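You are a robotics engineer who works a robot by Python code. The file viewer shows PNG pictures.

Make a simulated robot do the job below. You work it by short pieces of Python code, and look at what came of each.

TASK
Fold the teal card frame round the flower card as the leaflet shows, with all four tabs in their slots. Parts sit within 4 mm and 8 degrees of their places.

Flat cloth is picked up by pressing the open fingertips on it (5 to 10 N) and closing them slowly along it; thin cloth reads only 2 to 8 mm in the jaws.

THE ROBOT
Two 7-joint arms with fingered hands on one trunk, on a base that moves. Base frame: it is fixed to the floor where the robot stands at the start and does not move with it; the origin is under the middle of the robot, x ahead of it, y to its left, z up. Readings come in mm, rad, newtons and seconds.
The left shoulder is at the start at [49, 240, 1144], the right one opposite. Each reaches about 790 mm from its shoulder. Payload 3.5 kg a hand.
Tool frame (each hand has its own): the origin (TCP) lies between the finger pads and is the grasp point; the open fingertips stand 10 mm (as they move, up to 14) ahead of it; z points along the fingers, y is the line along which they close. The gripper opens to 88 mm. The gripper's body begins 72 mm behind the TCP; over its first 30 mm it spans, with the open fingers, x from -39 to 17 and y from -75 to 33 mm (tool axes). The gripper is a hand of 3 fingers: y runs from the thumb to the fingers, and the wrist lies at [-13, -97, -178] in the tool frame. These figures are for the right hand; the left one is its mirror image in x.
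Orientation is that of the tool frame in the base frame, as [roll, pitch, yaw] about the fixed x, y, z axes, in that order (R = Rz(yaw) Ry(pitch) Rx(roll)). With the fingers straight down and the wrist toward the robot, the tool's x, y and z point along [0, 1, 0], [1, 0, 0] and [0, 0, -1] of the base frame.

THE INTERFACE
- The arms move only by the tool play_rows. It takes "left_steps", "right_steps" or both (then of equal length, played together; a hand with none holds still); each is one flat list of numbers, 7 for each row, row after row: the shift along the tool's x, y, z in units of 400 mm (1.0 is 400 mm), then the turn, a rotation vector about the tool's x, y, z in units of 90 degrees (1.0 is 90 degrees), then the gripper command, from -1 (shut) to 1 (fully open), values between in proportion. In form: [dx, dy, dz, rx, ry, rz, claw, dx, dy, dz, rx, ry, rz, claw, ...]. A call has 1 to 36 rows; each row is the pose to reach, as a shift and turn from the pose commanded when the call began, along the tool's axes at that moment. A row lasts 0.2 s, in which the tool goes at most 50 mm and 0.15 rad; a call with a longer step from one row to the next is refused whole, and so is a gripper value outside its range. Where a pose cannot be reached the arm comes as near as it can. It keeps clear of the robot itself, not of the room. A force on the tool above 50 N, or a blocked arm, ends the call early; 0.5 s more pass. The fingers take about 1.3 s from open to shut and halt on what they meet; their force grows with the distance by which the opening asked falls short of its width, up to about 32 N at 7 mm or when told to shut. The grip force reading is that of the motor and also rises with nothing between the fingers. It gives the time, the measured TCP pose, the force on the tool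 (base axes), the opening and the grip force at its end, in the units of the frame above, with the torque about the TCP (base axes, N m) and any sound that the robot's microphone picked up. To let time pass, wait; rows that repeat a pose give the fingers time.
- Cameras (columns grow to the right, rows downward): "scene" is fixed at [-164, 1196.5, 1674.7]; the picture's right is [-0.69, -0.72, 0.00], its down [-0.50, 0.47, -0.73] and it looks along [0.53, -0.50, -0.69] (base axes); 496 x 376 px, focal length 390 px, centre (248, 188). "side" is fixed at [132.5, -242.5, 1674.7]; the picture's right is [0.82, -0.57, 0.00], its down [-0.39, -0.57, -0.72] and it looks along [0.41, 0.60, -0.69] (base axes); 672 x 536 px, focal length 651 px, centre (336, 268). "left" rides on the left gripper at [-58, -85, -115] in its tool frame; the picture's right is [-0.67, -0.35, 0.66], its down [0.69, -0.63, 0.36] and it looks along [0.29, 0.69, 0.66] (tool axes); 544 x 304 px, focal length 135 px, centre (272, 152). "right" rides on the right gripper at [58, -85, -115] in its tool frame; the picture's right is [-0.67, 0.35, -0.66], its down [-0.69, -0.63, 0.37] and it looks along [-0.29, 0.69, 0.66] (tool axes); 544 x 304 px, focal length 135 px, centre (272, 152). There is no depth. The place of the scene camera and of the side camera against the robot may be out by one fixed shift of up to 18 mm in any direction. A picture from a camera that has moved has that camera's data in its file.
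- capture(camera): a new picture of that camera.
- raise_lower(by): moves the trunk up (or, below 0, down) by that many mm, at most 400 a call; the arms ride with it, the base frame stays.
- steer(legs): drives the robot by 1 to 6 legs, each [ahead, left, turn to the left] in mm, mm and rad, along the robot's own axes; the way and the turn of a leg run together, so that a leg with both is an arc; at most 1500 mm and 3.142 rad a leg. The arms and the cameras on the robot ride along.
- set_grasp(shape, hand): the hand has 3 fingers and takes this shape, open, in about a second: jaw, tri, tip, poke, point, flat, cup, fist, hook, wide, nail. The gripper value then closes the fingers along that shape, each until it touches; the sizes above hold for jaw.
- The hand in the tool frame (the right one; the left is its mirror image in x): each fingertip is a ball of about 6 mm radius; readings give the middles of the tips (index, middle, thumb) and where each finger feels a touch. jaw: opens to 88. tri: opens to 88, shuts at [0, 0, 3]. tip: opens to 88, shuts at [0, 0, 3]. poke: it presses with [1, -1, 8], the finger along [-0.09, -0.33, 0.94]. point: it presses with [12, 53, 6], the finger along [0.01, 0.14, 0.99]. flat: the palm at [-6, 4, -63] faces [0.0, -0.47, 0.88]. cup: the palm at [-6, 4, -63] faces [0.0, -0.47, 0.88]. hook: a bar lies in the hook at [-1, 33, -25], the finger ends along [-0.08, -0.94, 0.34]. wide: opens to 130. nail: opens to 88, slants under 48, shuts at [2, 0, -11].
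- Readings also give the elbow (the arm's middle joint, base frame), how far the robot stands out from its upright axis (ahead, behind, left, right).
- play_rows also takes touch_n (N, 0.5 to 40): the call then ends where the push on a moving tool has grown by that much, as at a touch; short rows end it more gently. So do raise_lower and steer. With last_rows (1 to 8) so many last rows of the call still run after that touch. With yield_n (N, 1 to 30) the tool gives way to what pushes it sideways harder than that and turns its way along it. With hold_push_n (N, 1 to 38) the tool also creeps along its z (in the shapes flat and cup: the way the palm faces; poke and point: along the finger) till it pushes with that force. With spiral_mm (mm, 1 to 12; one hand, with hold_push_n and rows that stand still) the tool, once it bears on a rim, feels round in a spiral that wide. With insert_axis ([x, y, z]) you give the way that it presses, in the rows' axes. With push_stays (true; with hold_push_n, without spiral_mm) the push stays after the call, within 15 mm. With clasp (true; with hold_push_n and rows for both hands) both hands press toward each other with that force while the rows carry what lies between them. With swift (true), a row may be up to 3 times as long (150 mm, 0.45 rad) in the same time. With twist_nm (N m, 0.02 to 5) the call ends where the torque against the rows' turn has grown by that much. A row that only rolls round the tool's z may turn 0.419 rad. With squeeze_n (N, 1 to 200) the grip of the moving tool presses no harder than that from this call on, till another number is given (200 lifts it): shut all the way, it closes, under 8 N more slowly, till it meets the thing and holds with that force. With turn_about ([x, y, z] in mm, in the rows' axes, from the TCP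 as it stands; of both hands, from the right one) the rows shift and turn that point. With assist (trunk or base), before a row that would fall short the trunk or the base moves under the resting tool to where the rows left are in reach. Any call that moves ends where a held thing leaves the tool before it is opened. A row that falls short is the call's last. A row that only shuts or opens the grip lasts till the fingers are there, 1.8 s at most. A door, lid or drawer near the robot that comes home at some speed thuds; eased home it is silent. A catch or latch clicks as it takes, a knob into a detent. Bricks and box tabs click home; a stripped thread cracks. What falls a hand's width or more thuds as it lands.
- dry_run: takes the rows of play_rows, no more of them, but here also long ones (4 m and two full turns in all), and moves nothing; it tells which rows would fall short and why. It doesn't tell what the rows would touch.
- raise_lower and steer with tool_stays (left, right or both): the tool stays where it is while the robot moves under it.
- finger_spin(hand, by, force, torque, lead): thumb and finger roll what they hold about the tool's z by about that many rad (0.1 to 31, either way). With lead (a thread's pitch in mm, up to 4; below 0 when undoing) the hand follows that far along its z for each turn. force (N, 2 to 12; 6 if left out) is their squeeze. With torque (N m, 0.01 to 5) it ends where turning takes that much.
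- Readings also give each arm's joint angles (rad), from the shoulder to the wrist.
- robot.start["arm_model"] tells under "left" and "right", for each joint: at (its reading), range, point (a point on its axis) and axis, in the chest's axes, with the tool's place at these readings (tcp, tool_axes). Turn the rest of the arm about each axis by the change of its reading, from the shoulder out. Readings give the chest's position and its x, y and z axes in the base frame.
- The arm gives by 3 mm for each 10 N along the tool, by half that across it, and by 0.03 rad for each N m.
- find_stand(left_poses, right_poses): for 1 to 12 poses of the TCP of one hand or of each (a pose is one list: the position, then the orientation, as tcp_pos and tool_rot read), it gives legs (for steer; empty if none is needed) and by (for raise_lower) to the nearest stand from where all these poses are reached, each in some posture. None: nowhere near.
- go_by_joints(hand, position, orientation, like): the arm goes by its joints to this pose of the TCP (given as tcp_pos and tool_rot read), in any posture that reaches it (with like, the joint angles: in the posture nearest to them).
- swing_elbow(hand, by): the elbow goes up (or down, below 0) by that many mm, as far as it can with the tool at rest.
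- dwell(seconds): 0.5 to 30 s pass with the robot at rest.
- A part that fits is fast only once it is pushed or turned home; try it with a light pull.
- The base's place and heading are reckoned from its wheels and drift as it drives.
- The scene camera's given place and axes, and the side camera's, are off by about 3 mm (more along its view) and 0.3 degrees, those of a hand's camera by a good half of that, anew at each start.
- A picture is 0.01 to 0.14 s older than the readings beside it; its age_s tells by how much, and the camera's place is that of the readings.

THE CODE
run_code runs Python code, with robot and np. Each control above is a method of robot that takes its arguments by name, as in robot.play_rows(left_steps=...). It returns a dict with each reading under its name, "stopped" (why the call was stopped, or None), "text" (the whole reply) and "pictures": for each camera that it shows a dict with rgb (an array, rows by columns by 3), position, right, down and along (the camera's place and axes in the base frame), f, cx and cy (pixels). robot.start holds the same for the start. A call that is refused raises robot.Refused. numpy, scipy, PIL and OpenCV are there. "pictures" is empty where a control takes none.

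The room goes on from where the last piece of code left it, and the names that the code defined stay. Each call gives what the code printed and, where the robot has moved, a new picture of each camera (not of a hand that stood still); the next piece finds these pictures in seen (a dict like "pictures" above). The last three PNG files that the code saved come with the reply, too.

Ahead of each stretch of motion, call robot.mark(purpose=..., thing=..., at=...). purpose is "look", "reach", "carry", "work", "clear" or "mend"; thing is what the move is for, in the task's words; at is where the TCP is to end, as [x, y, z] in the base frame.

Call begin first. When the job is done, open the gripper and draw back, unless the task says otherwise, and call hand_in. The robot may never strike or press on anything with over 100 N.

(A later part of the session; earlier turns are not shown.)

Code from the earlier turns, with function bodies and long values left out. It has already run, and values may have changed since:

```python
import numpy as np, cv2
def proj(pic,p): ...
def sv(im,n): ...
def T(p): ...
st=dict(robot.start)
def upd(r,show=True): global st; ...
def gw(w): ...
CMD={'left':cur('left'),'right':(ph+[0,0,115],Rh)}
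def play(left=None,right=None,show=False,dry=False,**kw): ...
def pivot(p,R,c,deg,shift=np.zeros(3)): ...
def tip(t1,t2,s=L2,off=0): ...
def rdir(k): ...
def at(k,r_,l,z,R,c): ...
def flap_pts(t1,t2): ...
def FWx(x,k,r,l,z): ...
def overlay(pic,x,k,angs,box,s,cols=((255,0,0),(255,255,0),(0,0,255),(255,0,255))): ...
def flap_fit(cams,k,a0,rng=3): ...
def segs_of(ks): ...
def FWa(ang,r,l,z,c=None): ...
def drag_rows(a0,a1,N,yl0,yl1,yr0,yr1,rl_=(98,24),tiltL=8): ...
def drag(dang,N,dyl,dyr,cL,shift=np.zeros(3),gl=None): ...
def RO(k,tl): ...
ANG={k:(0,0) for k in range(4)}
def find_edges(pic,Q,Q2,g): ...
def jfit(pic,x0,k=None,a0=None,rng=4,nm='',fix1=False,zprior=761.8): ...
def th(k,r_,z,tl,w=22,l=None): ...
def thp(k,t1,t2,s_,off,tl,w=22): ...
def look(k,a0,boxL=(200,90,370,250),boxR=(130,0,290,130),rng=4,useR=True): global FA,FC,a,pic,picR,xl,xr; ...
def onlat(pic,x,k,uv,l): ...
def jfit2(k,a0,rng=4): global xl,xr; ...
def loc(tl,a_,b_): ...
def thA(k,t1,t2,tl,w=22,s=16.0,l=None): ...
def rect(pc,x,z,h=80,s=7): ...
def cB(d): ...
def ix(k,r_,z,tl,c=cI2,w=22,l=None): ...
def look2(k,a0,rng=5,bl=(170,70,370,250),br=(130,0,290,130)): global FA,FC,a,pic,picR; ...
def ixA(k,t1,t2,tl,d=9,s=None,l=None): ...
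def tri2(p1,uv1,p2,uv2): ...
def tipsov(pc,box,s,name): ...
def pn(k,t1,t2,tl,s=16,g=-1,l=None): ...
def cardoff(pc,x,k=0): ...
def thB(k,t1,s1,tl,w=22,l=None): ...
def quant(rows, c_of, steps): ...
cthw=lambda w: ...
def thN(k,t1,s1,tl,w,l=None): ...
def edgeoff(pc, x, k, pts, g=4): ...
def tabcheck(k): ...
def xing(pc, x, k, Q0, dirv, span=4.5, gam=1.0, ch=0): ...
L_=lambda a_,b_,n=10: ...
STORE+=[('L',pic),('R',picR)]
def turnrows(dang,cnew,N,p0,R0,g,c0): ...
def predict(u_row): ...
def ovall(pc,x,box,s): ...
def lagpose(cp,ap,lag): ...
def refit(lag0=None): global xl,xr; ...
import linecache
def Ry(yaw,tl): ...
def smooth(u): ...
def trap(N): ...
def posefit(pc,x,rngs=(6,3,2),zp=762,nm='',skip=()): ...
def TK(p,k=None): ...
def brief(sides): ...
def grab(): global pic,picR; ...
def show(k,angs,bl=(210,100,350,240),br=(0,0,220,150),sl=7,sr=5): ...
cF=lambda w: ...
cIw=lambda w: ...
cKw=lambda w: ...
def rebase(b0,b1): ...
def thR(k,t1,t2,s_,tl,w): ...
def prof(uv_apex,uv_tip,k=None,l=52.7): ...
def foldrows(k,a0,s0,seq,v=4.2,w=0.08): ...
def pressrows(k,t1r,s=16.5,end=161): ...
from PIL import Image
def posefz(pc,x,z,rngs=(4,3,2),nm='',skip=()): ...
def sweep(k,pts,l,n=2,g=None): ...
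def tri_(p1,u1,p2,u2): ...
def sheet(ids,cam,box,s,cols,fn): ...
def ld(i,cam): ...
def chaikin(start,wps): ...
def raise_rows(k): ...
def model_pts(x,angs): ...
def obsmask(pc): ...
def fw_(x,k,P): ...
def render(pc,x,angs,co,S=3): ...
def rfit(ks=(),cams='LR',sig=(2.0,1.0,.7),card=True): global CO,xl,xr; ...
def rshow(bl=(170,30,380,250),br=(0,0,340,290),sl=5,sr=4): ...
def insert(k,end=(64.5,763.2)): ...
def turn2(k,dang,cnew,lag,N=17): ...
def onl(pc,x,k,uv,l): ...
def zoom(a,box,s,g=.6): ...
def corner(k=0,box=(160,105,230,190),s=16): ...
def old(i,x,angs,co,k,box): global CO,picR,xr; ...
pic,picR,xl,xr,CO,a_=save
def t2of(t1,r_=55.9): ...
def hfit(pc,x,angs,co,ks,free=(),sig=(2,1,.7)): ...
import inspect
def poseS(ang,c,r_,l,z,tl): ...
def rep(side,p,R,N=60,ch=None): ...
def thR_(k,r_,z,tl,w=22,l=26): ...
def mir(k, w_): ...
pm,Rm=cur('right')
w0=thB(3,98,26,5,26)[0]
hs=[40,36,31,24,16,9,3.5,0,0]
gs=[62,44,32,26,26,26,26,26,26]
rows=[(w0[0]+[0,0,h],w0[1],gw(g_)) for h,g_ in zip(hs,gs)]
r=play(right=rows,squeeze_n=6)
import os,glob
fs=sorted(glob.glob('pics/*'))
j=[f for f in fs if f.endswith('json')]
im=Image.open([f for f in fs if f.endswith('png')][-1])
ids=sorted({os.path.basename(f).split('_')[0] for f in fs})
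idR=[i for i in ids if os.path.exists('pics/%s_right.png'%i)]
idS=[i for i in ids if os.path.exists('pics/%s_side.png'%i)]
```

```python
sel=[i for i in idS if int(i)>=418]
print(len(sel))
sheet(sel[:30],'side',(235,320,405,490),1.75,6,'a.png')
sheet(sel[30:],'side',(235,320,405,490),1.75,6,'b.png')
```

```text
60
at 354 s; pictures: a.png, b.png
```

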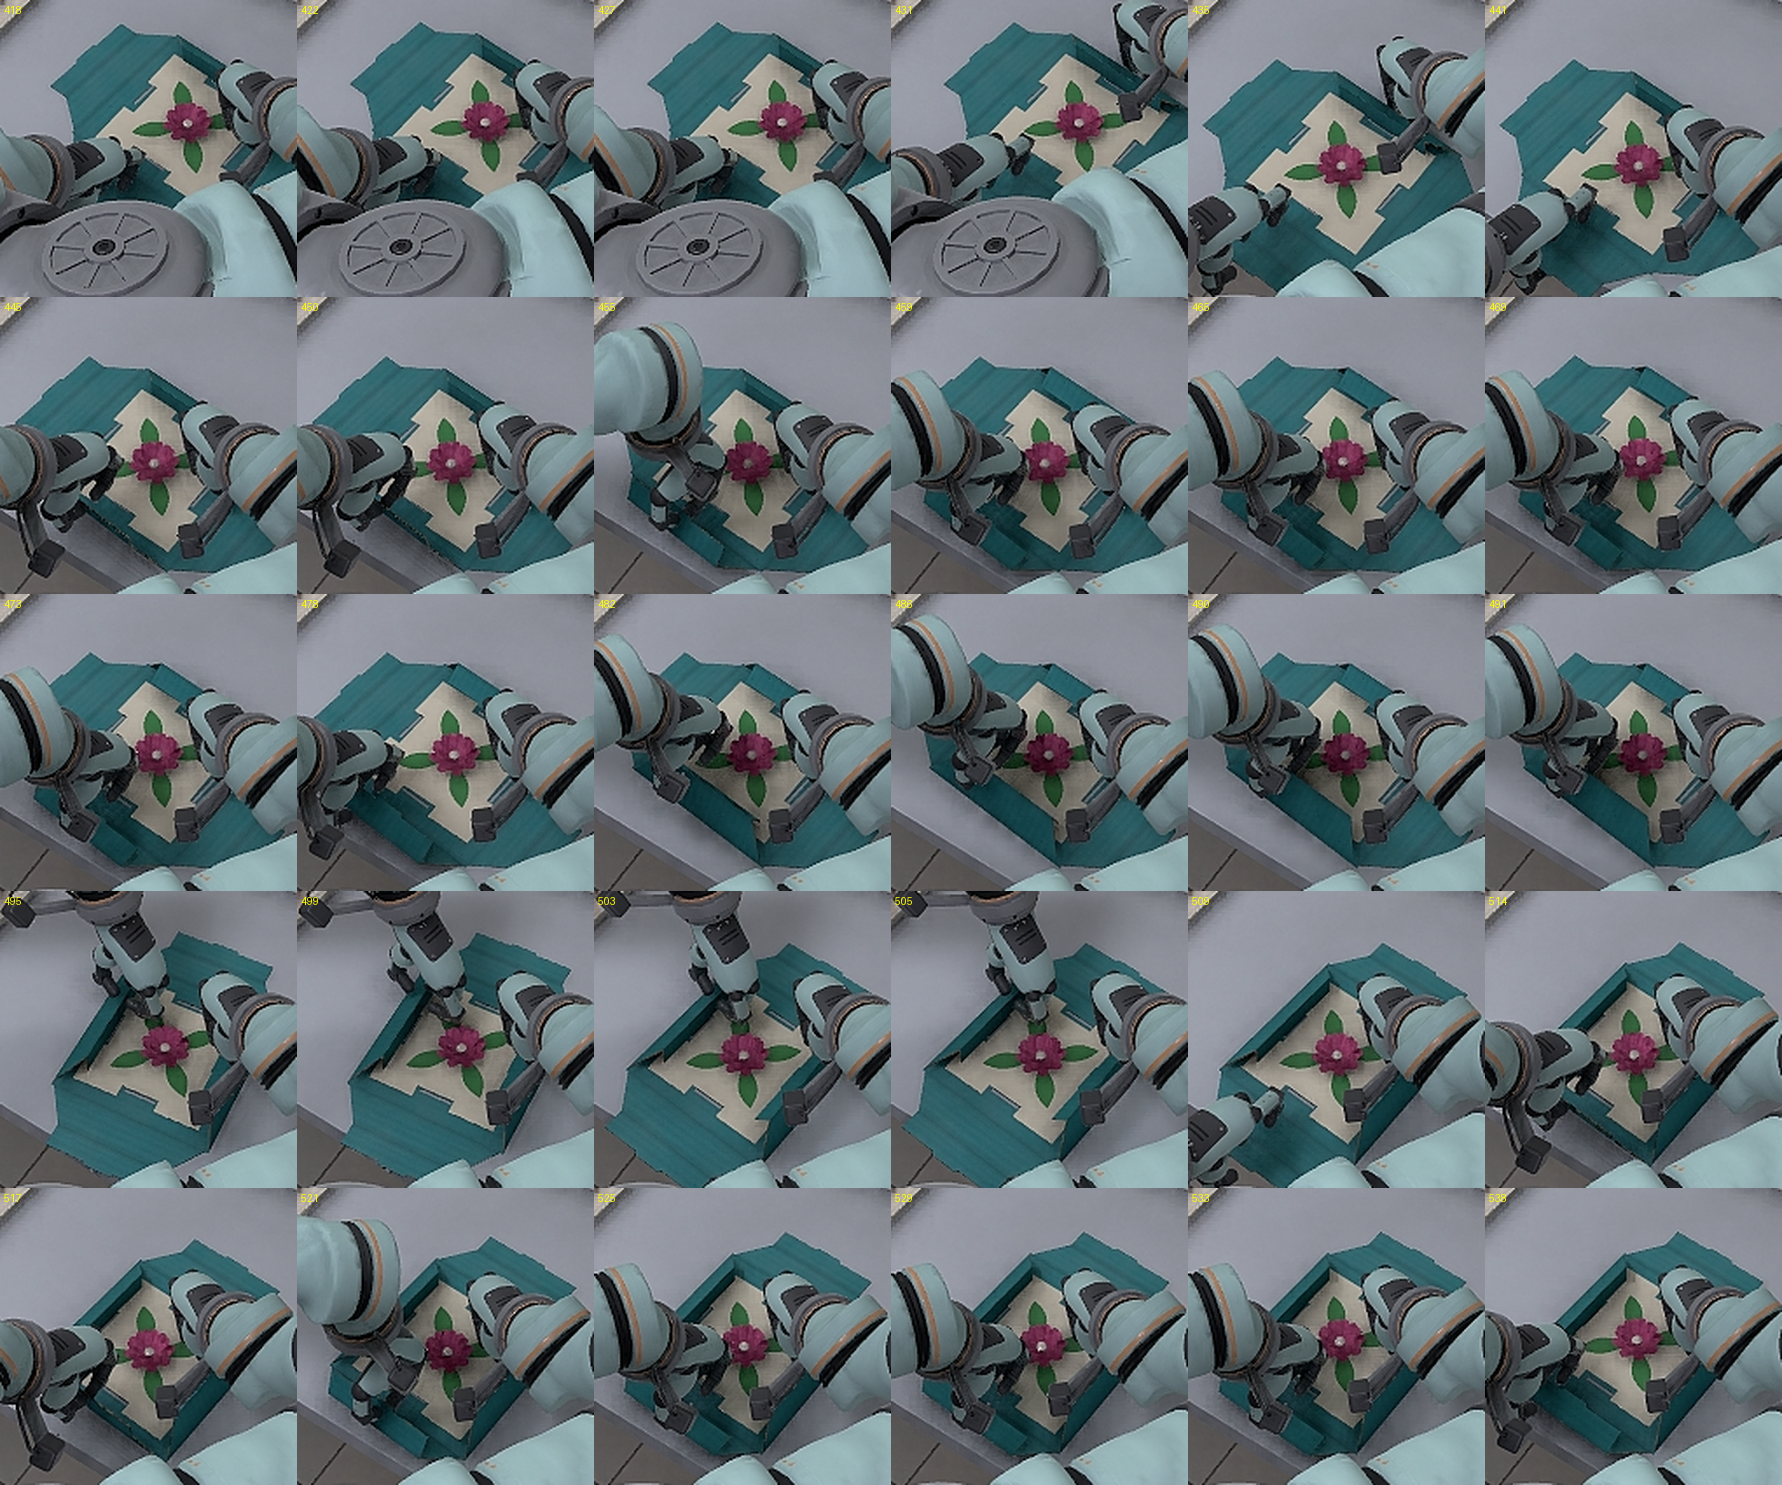

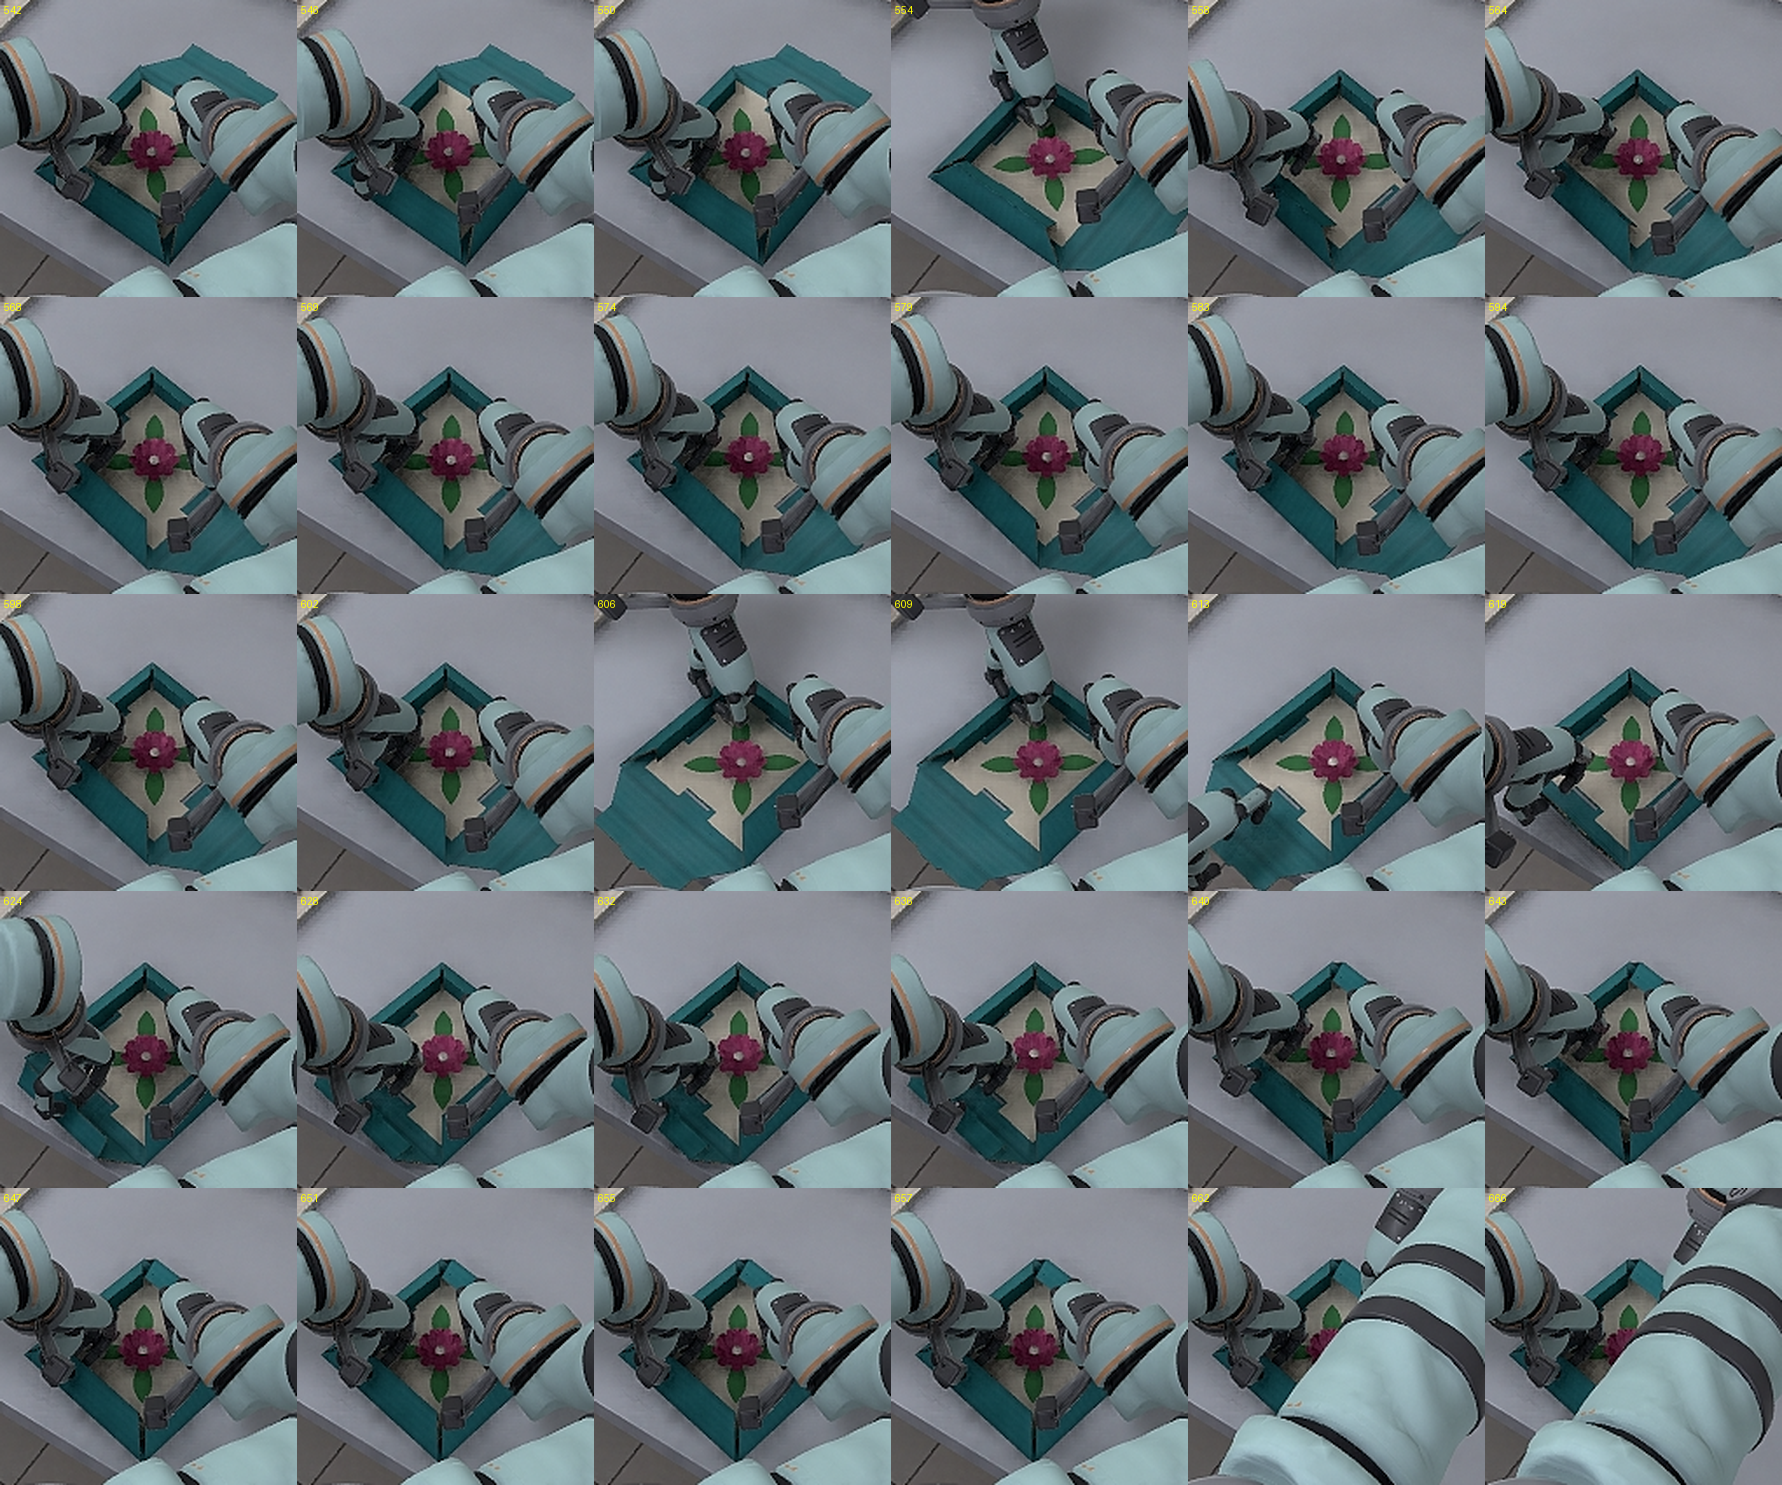

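```python
from scipy.ndimage import map_coordinates
def edge_r(pc,x,k,z,r0,r1,ls):
    # position of the teal / not-teal edge along r, on the plane z
    im=pc['rgb'].astype(float);tl_=(im[...,1]+im[...,2])/2-im[...,0]
    rs=np.arange(r0,r1,.1);out=[]
    for l_ in ls:
        uv=proj(pc,fw_(x,k,[(r_,l_,z) for r_ in rs]));v=map_coordinates(im[...,0],[uv[:,1],uv[:,0]],order=3)
        a,b=v[:15].mean(),v[-15:].mean();u=(v-a)/(b-a)
        out.append(r1-np.clip(u,-.2,1.2).sum()*.1)
    pf=np.polyfit(ls,out,1);return pf[1],np.degrees(pf[0]),np.std(out-np.polyval(pf,ls))
xx=np.array([536.17,83.03,79.3,760.1])
for i in ['612','613','618','619','623','624','627','628','631','632','635','636','639','640','642','646','647','650','651','654','655','657']:
    pc=ld(i,'right');ls=np.arange(-40,15,1.5)
    a=edge_r(pc,xx,2,784,47,62,ls);b=edge_r(pc,xx,2,760.2,72,88,ls)
    print(i,T(pc['position']).round(1),np.round(a,2),np.round(b,2),round(b[0]-a[0],2))
sheet(['613','619','624','628','632','636','640','647','655'],'right',(110,150,340,270),2.5,3,'a.png')
```

```text
612 [445.4   1.2 869.5] [56.06  0.23  1.25] [80.96  0.36  0.13] 24.9
613 [445.4   1.2 869.5] [56.04  0.18  1.24] [80.98  0.37  0.12] 24.94
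618 [442.    1.7 864. ] [57.11 -2.26  1.36] [82.32  0.27  0.09] 25.21
619 [442.    1.8 864.1] [57.04 -2.06  1.34] [82.39  0.59  0.1 ] 25.35
623 [443.    1.  863.3] [55.24 -2.34  1.36] [80.88 -0.08  0.14] 25.64
624 [443.    1.  863.3] [55.31 -2.11  1.38] [80.86 -0.1   0.1 ] 25.55
627 [442.2   2.3 863.8] [54.36 -1.8   0.92] [80.2  -0.46  0.11] 25.84
628 [442.2   2.3 863.8] [54.46 -1.75  0.89] [80.19 -0.5   0.13] 25.73
631 [444.7   6.  864.7] [53.87 -1.2   0.8 ] [79.72 -0.57  0.1 ] 25.85
632 [444.7   6.  864.7] [53.86 -1.25  0.9 ] [79.74 -0.53  0.1 ] 25.88
635 [446.6   7.6 864.1] [54.2  -0.86  0.61] [80.4  -0.52  0.13] 26.19
636 [446.6   7.6 864.1] [54.2  -0.82  0.59] [80.39 -0.51  0.13] 26.19
639 [446.9   7.9 864. ] [54.38 -0.29  0.6 ] [80.25 -0.04  0.12] 25.87
640 [446.9   7.9 864. ] [54.33 -0.33  0.64] [80.27  0.02  0.12] 25.95
642 [446.9   7.9 864. ] [54.32 -0.34  0.6 ] [80.26 -0.07  0.13] 25.94
646 [446.9   7.9 864. ] [54.36 -0.18  0.63] [80.23 -0.06  0.12] 25.87
647 [446.9   7.9 864. ] [54.4  -0.08  0.6 ] [80.22 -0.06  0.1 ] 25.83
650 [446.8   7.8 864. ] [54.44 -0.09  0.53] [80.2  -0.16  0.13] 25.76
651 [446.8   7.8 864. ] [54.43 -0.04  0.58] [80.23 -0.14  0.14] 25.8
654 [446.9   7.7 863.9] [54.5  -0.01  0.69] [80.24 -0.14  0.13] 25.74
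655 [446.9   7.7 863.9] [54.46 -0.15  0.66] [80.22 -0.18  0.15] 25.76
657 [446.9   7.7 863.9] [54.53  0.07  0.69] [80.21 -0.13  0.15] 25.69
at 354 s; pictures: a.png
```

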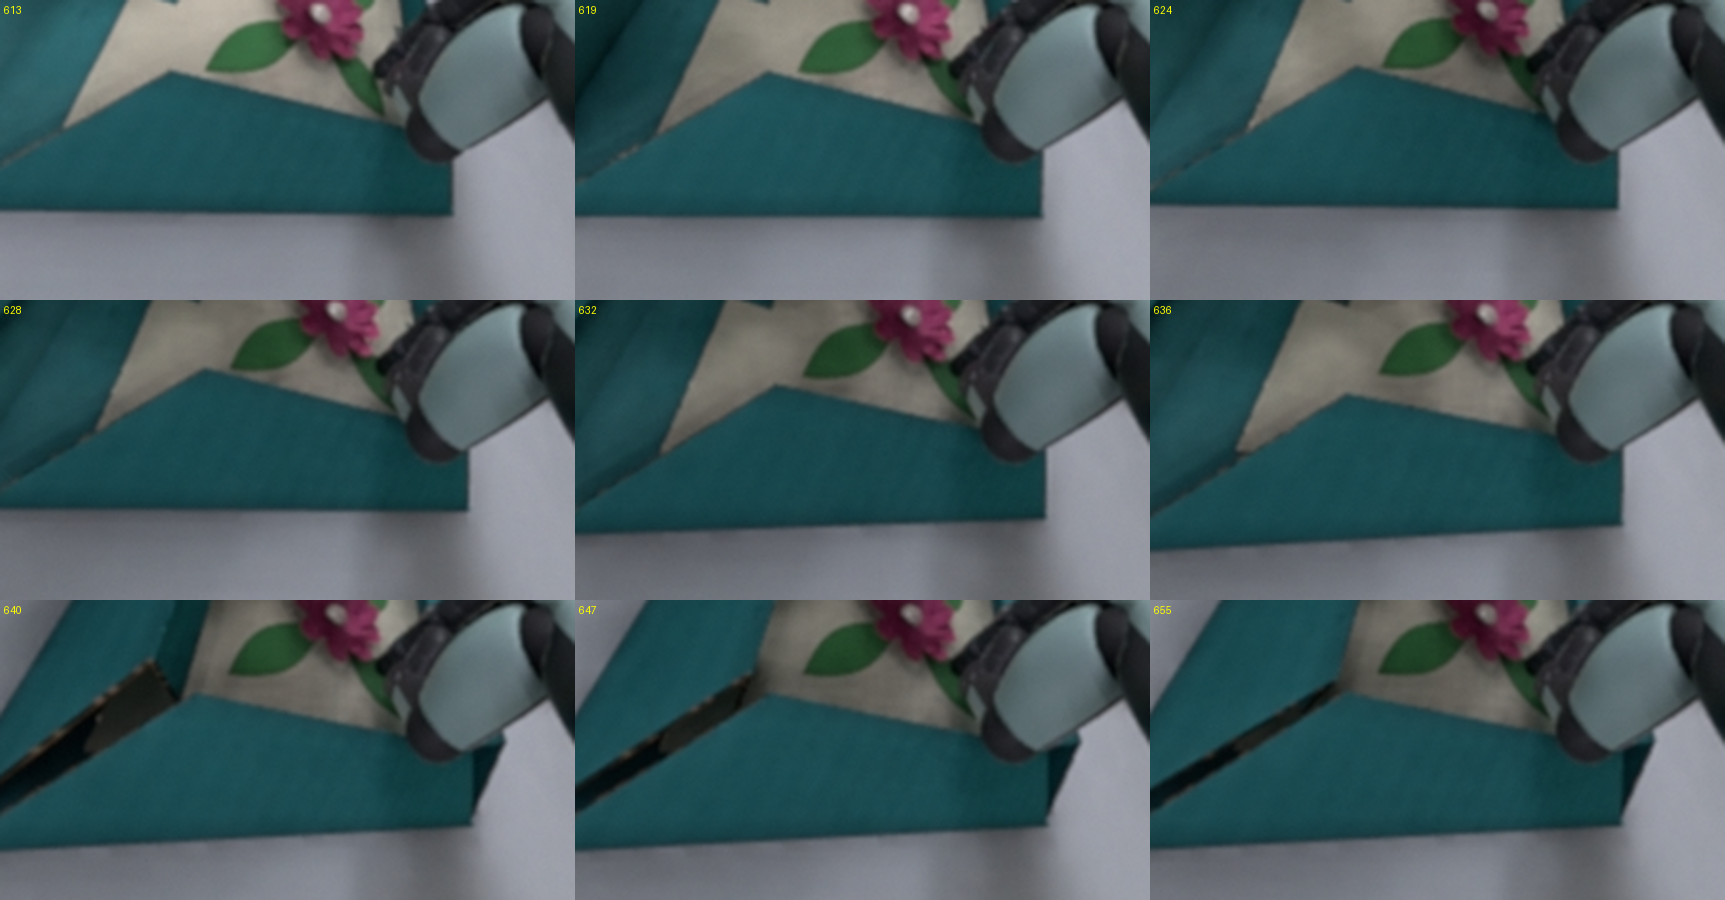

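```python
def edge2(pc,x,k,z,rc,ls,hw=2.6):
    im=pc['rgb'].astype(float);ch=(im[...,0]/255)**2.2
    out=[]
    for l_ in ls:
        c=rc
        for it in range(4):
            rs=c+np.arange(-hw-1,hw+1.01,.1)
            uv=proj(pc,fw_(x,k,[(r_,l_,z) for r_ in rs]));v=map_coordinates(im[...,0],[uv[:,1],uv[:,0]],order=3)
            a,b=v[:10].mean(),v[-10:].mean();u=(v-a)/(b-a)
            c=rs[-1]+.05-np.clip(u,-.2,1.2).sum()*.1
        out.append(c)
    pf=np.polyfit(ls-ls.mean(),out,1);return pf[1],np.degrees(pf[0]),np.std(out-np.polyval(pf,ls-ls.mean()))
for i in ['612','613','618','619','623','624','627','628','631','632','635','636','639','640','642','646','647','650','651','654','655','657']:
    pc=ld(i,'right');ls=np.arange(-25,12,1.)
    a=edge2(pc,xx,2,784,54.5,ls);b=edge2(pc,xx,2,760.2,80.5,ls)
    print(i,T(pc['position']).round(1),np.round(a,2),np.round(b,2),round(b[0]-a[0],2))
```

```text
612 [445.4   1.2 869.5] [55.53  1.58  0.14] [80.29  0.48  0.08] 24.76
613 [445.4   1.2 869.5] [55.51  1.39  0.11] [80.3   0.65  0.08] 24.79
618 [442.    1.7 864. ] [56.76 -1.22  1.4 ] [81.86  0.38  0.04] 25.11
619 [442.    1.8 864.1] [56.54 -1.42  1.12] [81.84  0.79  0.04] 25.31
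623 [443.    1.  863.3] [55.23 -1.15  0.35] [80.21 -0.31  0.04] 24.98
624 [443.    1.  863.3] [55.25 -1.08  0.42] [80.23 -0.33  0.06] 24.97
627 [442.2   2.3 863.8] [54.46  0.3   0.21] [79.51  0.09  0.05] 25.05
628 [442.2   2.3 863.8] [54.47  0.27  0.19] [79.52  0.17  0.05] 25.05
631 [444.7   6.  864.7] [53.89 -0.88  0.28] [79.06 -0.16  0.07] 25.17
632 [444.7   6.  864.7] [53.89 -0.74  0.26] [79.06 -0.16  0.09] 25.17
635 [446.6   7.6 864.1] [54.4  -1.41  0.15] [79.85 -0.5   0.06] 25.45
636 [446.6   7.6 864.1] [54.42 -1.42  0.14] [79.87 -0.48  0.06] 25.46
639 [446.9   7.9 864. ] [54.31 -0.74  0.11] [79.64  0.05  0.07] 25.33
640 [446.9   7.9 864. ] [54.32 -0.62  0.1 ] [79.63  0.07  0.06] 25.31
642 [446.9   7.9 864. ] [54.32 -0.66  0.12] [79.65  0.04  0.07] 25.32
646 [446.9   7.9 864. ] [54.29 -0.56  0.11] [79.63  0.12  0.05] 25.33
647 [446.9   7.9 864. ] [54.31 -0.53  0.1 ] [79.63  0.05  0.07] 25.32
650 [446.8   7.8 864. ] [54.37 -0.35  0.1 ] [79.61  0.01  0.04] 25.24
651 [446.8   7.8 864. ] [54.37 -0.44  0.11] [79.62 -0.03  0.04] 25.25
654 [446.9   7.7 863.9] [54.37 -0.43  0.12] [79.67  0.05  0.08] 25.3
655 [446.9   7.7 863.9] [54.36 -0.5   0.12] [79.67 -0.    0.09] 25.31
657 [446.9   7.7 863.9] [54.35 -0.66  0.12] [79.66  0.02  0.09] 25.31
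at 354 s; pictures: none, as the robot has not moved
```

```python
ANG[2]=(106,120);rfit([2,3])
ims=[]
def snap():
    s_=robot.capture(camera='side')['pictures']['side'];sc_=robot.capture(camera='scene')['pictures']['scene'];grab()
    a=zoom(s_['rgb'],(245,350,365,450),3,.7);b=zoom(pic['rgb'],(190,40,390,240),2,.7)[:300];c=zoom(picR['rgb'],(200,80,350,230),2,.7)
    return np.hstack([a,b,c])
ims.append(snap())
for i in range(3):
    r=robot.dwell(seconds=20);upd(r);print(r['clock'],r.get('heard'),r['left_contact_force'],r['left_tcp_pos']);ims.append(snap())
sv(np.vstack(ims),'a.png')
rfit([2,3])
```

```text
L [535.66  85.25  79.42 760.77] R [535.43  84.34  79.47 758.7 ] card [ 0.75  0.42 -0.86] {2: (106.8, 121.5), 3: (104.6, 121.4)} rms 0.07
clock: 373.6
left_tcp_pos: [391.1, 299.4, 765.6]
left_tool_rot: [-2.897, 0.0, 1.786]
left_contact_force: [-0.3, 0.6, 6.9]
left_mean force: [0.29, -0.39, 6.92]
left_ft_torque: [0.0, 0.06, -0.01]
left_gripper_width: 12.6
left_grasp_force: 5.5
left_shape: nail
left_fingertips: [[-2.5, 11.1, -10.3], [8.0, -3.2, -46.8], [-1.7, -11.5, -12.9]]
left_touch: [[0.9, 6.5, -7.0], -, [0.5, -6.7, -5.4]]
left_joint angles: [0.763, 0.374, -1.045, 1.904, 1.021, -1.997, 1.78]
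left_elbow: [155.5, 518.5, 918.7]
right_tcp_pos: [529.7, 274.0, 772.5]
right_tool_rot: [-3.051, 0.001, -1.352]
right_contact_force: [0.0, 1.0, 0.0]
right_mean force: [-0.02, 0.03, 0.11]
right_ft_torque: [0.0, 0.01, 0.03]
right_gripper_width: 26.5
right_grasp_force: 0.1
right_shape: nail
right_fingertips: [[1.5, 18.4, -10.8], [-7.6, -3.1, -40.4], [1.0, -19.9, -10.8]]
right_joint angles: [1.627, 0.307, -2.086, 0.817, -1.059, 1.607, 0.208]
right_elbow: [467.8, 99.1, 1117.8]
trunk travel left (down, up): [-227.0, 228.0]
robot x, y, heading: [43.1, 144.9, 0.41]
stands out: [636.0, 245.0, 358.0, 301.0]
chest position: [57.3, 149.5, 1149.2]
chest axes: [[0.9071, 0.3965, -0.1411], [-0.4005, 0.9163, 0.0], [0.1293, 0.0566, 0.99]]
373.6 None [-0.3, 0.6, 6.9] [391.1, 299.4, 765.6]
clock: 393.6
left_tcp_pos: [391.1, 299.4, 765.5]
left_tool_rot: [-2.897, 0.0, 1.787]
left_contact_force: [0.2, -0.1, 5.5]
left_mean force: [0.1, -0.35, 5.96]
left_ft_torque: [0.02, 0.06, 0.01]
left_gripper_width: 12.6
left_grasp_force: 4.8
left_shape: nail
left_fingertips: [[-2.5, 11.1, -10.3], [8.0, -3.2, -46.8], [-2.2, -11.3, -12.8]]
left_touch: [[1.8, 7.7, -7.3], -, [0.5, -7.1, -6.6]]
left_joint angles: [0.763, 0.374, -1.045, 1.904, 1.019, -1.997, 1.78]
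left_elbow: [155.5, 518.5, 918.7]
right_tcp_pos: [529.8, 274.0, 772.5]
right_tool_rot: [-3.051, 0.001, -1.352]
right_contact_force: [-0.7, 0.0, -0.4]
right_mean force: [0.04, -0.05, -0.02]
right_ft_torque: [0.01, -0.02, 0.02]
right_gripper_width: 26.5
right_grasp_force: 0.1
right_shape: nail
right_fingertips: [[1.5, 18.4, -10.8], [-7.6, -3.1, -40.4], [1.0, -19.9, -10.8]]
right_joint angles: [1.627, 0.307, -2.086, 0.817, -1.059, 1.606, 0.208]
right_elbow: [467.8, 99.1, 1117.8]
trunk travel left (down, up): [-227.0, 228.0]
robot x, y, heading: [43.1, 144.9, 0.41]
stands out: [636.0, 245.0, 358.0, 301.0]
chest position: [57.3, 149.5, 1149.2]
chest axes: [[0.9071, 0.3965, -0.1411], [-0.4005, 0.9163, -0.0001], [0.1293, 0.0566, 0.99]]
393.6 None [0.2, -0.1, 5.5] [391.1, 299.4, 765.5]
clock: 413.6
left_tcp_pos: [391.2, 299.6, 765.5]
left_tool_rot: [-2.897, 0.0, 1.787]
left_contact_force: [-0.5, 0.2, 4.2]
left_mean force: [0.42, -0.04, 5.82]
left_ft_torque: [-0.01, 0.05, 0.03]
left_gripper_width: 12.7
left_grasp_force: 4.8
left_shape: nail
left_fingertips: [[-2.4, 10.7, -11.2], [8.0, -3.2, -46.8], [-1.0, -11.8, -13.3]]
left_touch: [[1.1, 6.9, -7.1], -, [0.5, -6.4, -6.2]]
left_joint angles: [0.763, 0.374, -1.045, 1.904, 1.019, -1.997, 1.78]
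left_elbow: [155.5, 518.5, 918.7]
right_tcp_pos: [529.8, 274.1, 772.4]
right_tool_rot: [-3.051, 0.001, -1.352]
right_contact_force: [0.1, 0.0, -0.3]
right_mean force: [0.01, -0.08, 0.05]
right_ft_torque: [-0.04, 0.0, 0.01]
right_gripper_width: 26.5
right_grasp_force: 0.0
right_shape: nail
right_fingertips: [[1.5, 18.4, -10.8], [-7.6, -3.1, -40.4], [1.0, -19.9, -10.8]]
right_joint angles: [1.627, 0.307, -2.086, 0.817, -1.059, 1.606, 0.209]
right_elbow: [467.8, 99.1, 1117.8]
trunk travel left (down, up): [-227.0, 228.0]
robot x, y, heading: [43.1, 144.9, 0.41]
stands out: [636.0, 245.0, 358.0, 301.0]
chest position: [57.4, 149.6, 1149.2]
chest axes: [[0.9071, 0.3965, -0.1412], [-0.4005, 0.9163, -0.0001], [0.1294, 0.0567, 0.99]]
413.6 None [-0.5, 0.2, 4.2] [391.2, 299.6, 765.5]
L [535.75  85.25  79.47 760.  ] R [534.93  84.14  79.55 759.21] card [ 0.73  1.34 -0.98] {2: (106.7, 121.7), 3: (105.6, 121.2)} rms 0.067
at 414 s; pictures: scene, side, a.png
```

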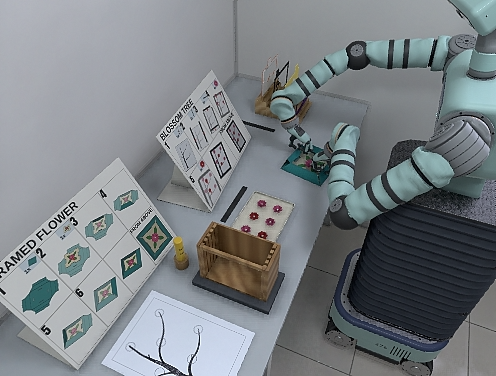

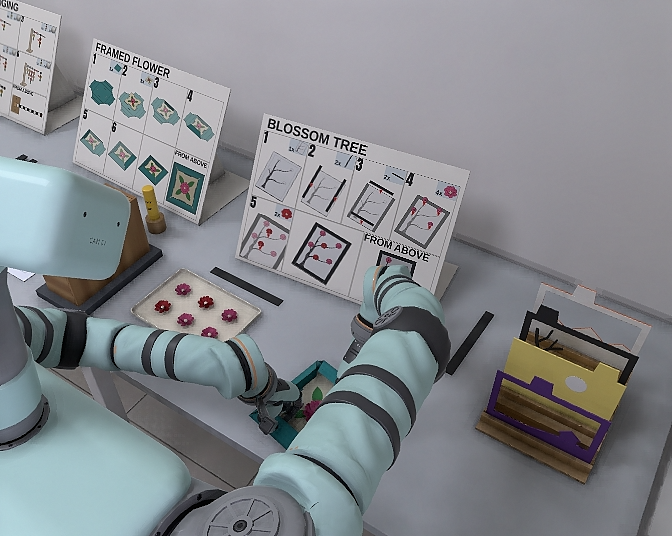

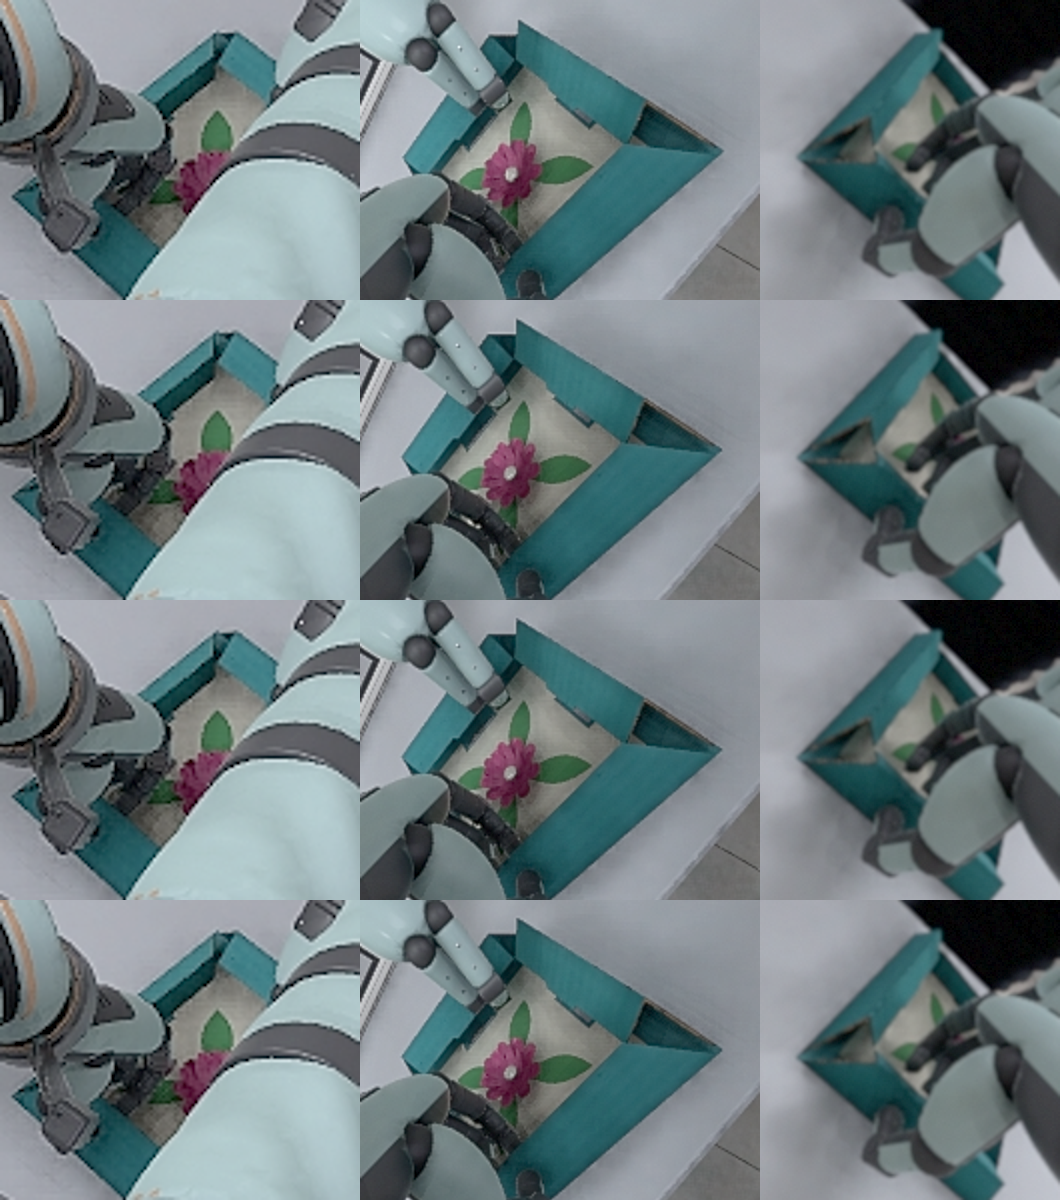

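```python
fs=sorted(glob.glob('pics/*'));idS=sorted({os.path.basename(f).split('_')[0] for f in fs if 'side' in f});print(idS[-10:])
idC=sorted({os.path.basename(f).split('_')[0] for f in fs if 'scene' in f})
sheet(['655']+idS[-7:],'side',(270,350,345,415),6,4,'a.png')
sheet(['655']+idC[-7:],'scene',(275,135,345,195),6,4,'b.png')
```

```text
['651', '655', '657', '662', '666', '667', '672', '677', '682', '686']
at 414 s; pictures: a.png, b.png
```

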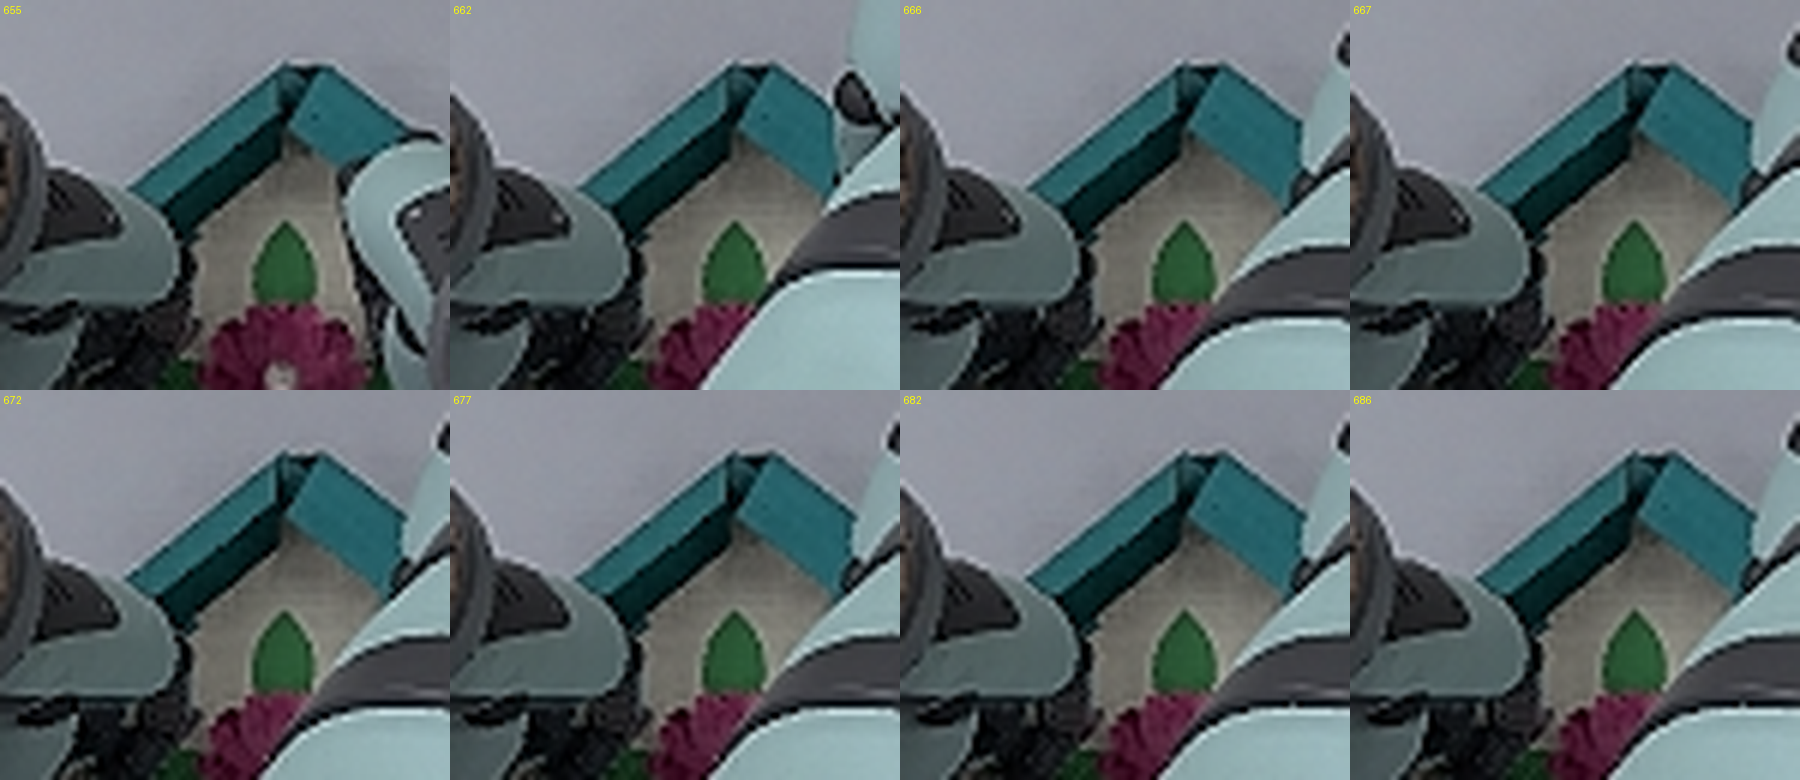

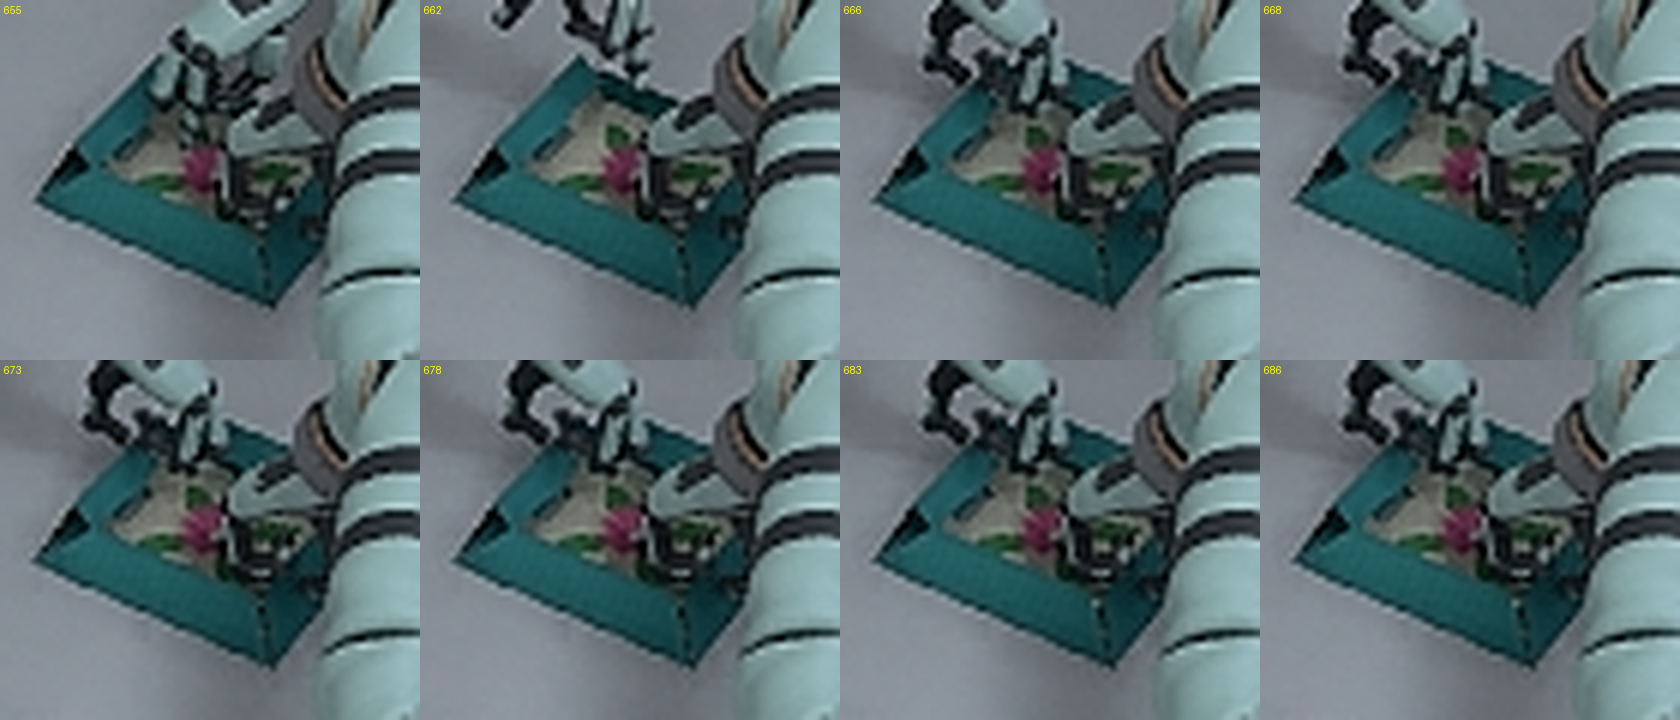

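```python
import io,contextlib
ims=[]
for i in range(4):
    r=robot.dwell(seconds=30)
    with contextlib.redirect_stdout(io.StringIO()): upd(r)
    print(r['clock'],r.get('heard'),r['left_mean force'],r['left_tcp_pos'],r['left_gripper_width'],r['left_grasp_force'],r['left_fingertips'],r.get('left_touch'));ims.append(snap())
sv(np.vstack(ims),'a.png')
rfit([2,3])
```

```text
443.6 None [0.34, -0.15, 5.89] [391.2, 299.5, 765.5] 12.5 5.3 [[-2.1, 11.1, -11.2], [8.0, -3.2, -46.8], [-1.0, -11.8, -13.3]] [[1.7, 7.0, -7.2], None, [0.7, -7.3, -6.5]]
473.6 None [0.41, -0.17, 5.75] [391.2, 299.6, 765.5] 12.5 4.9 [[-2.1, 11.1, -11.2], [8.0, -3.2, -46.8], [-1.0, -11.8, -13.3]] [[1.2, 7.4, -6.4], None, [1.7, -6.4, -5.4]]
503.6 None [0.54, -0.3, 5.42] [391.3, 299.6, 765.3] 12.4 4.7 [[-2.1, 11.1, -11.2], [8.0, -3.2, -46.8], [-1.0, -11.8, -13.3]] [[0.9, 6.7, -6.8], None, [0.2, -6.8, -6.3]]
533.6 None [0.62, 0.0, 5.31] [391.2, 299.7, 765.3] 12.3 5.5 [[-2.1, 11.1, -11.2], [8.0, -3.2, -46.8], [-1.0, -11.8, -13.3]] [[1.1, 6.8, -7.0], None, [1.2, -6.5, -6.5]]
L [536.18  85.51  79.67 759.79] R [535.95  84.28  79.82 760.94] card [ 0.7   1.33 -0.56] {2: (106.6, 122.3), 3: (105.1, 122.0)} rms 0.127
at 534 s; pictures: scene, side, a.png
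```

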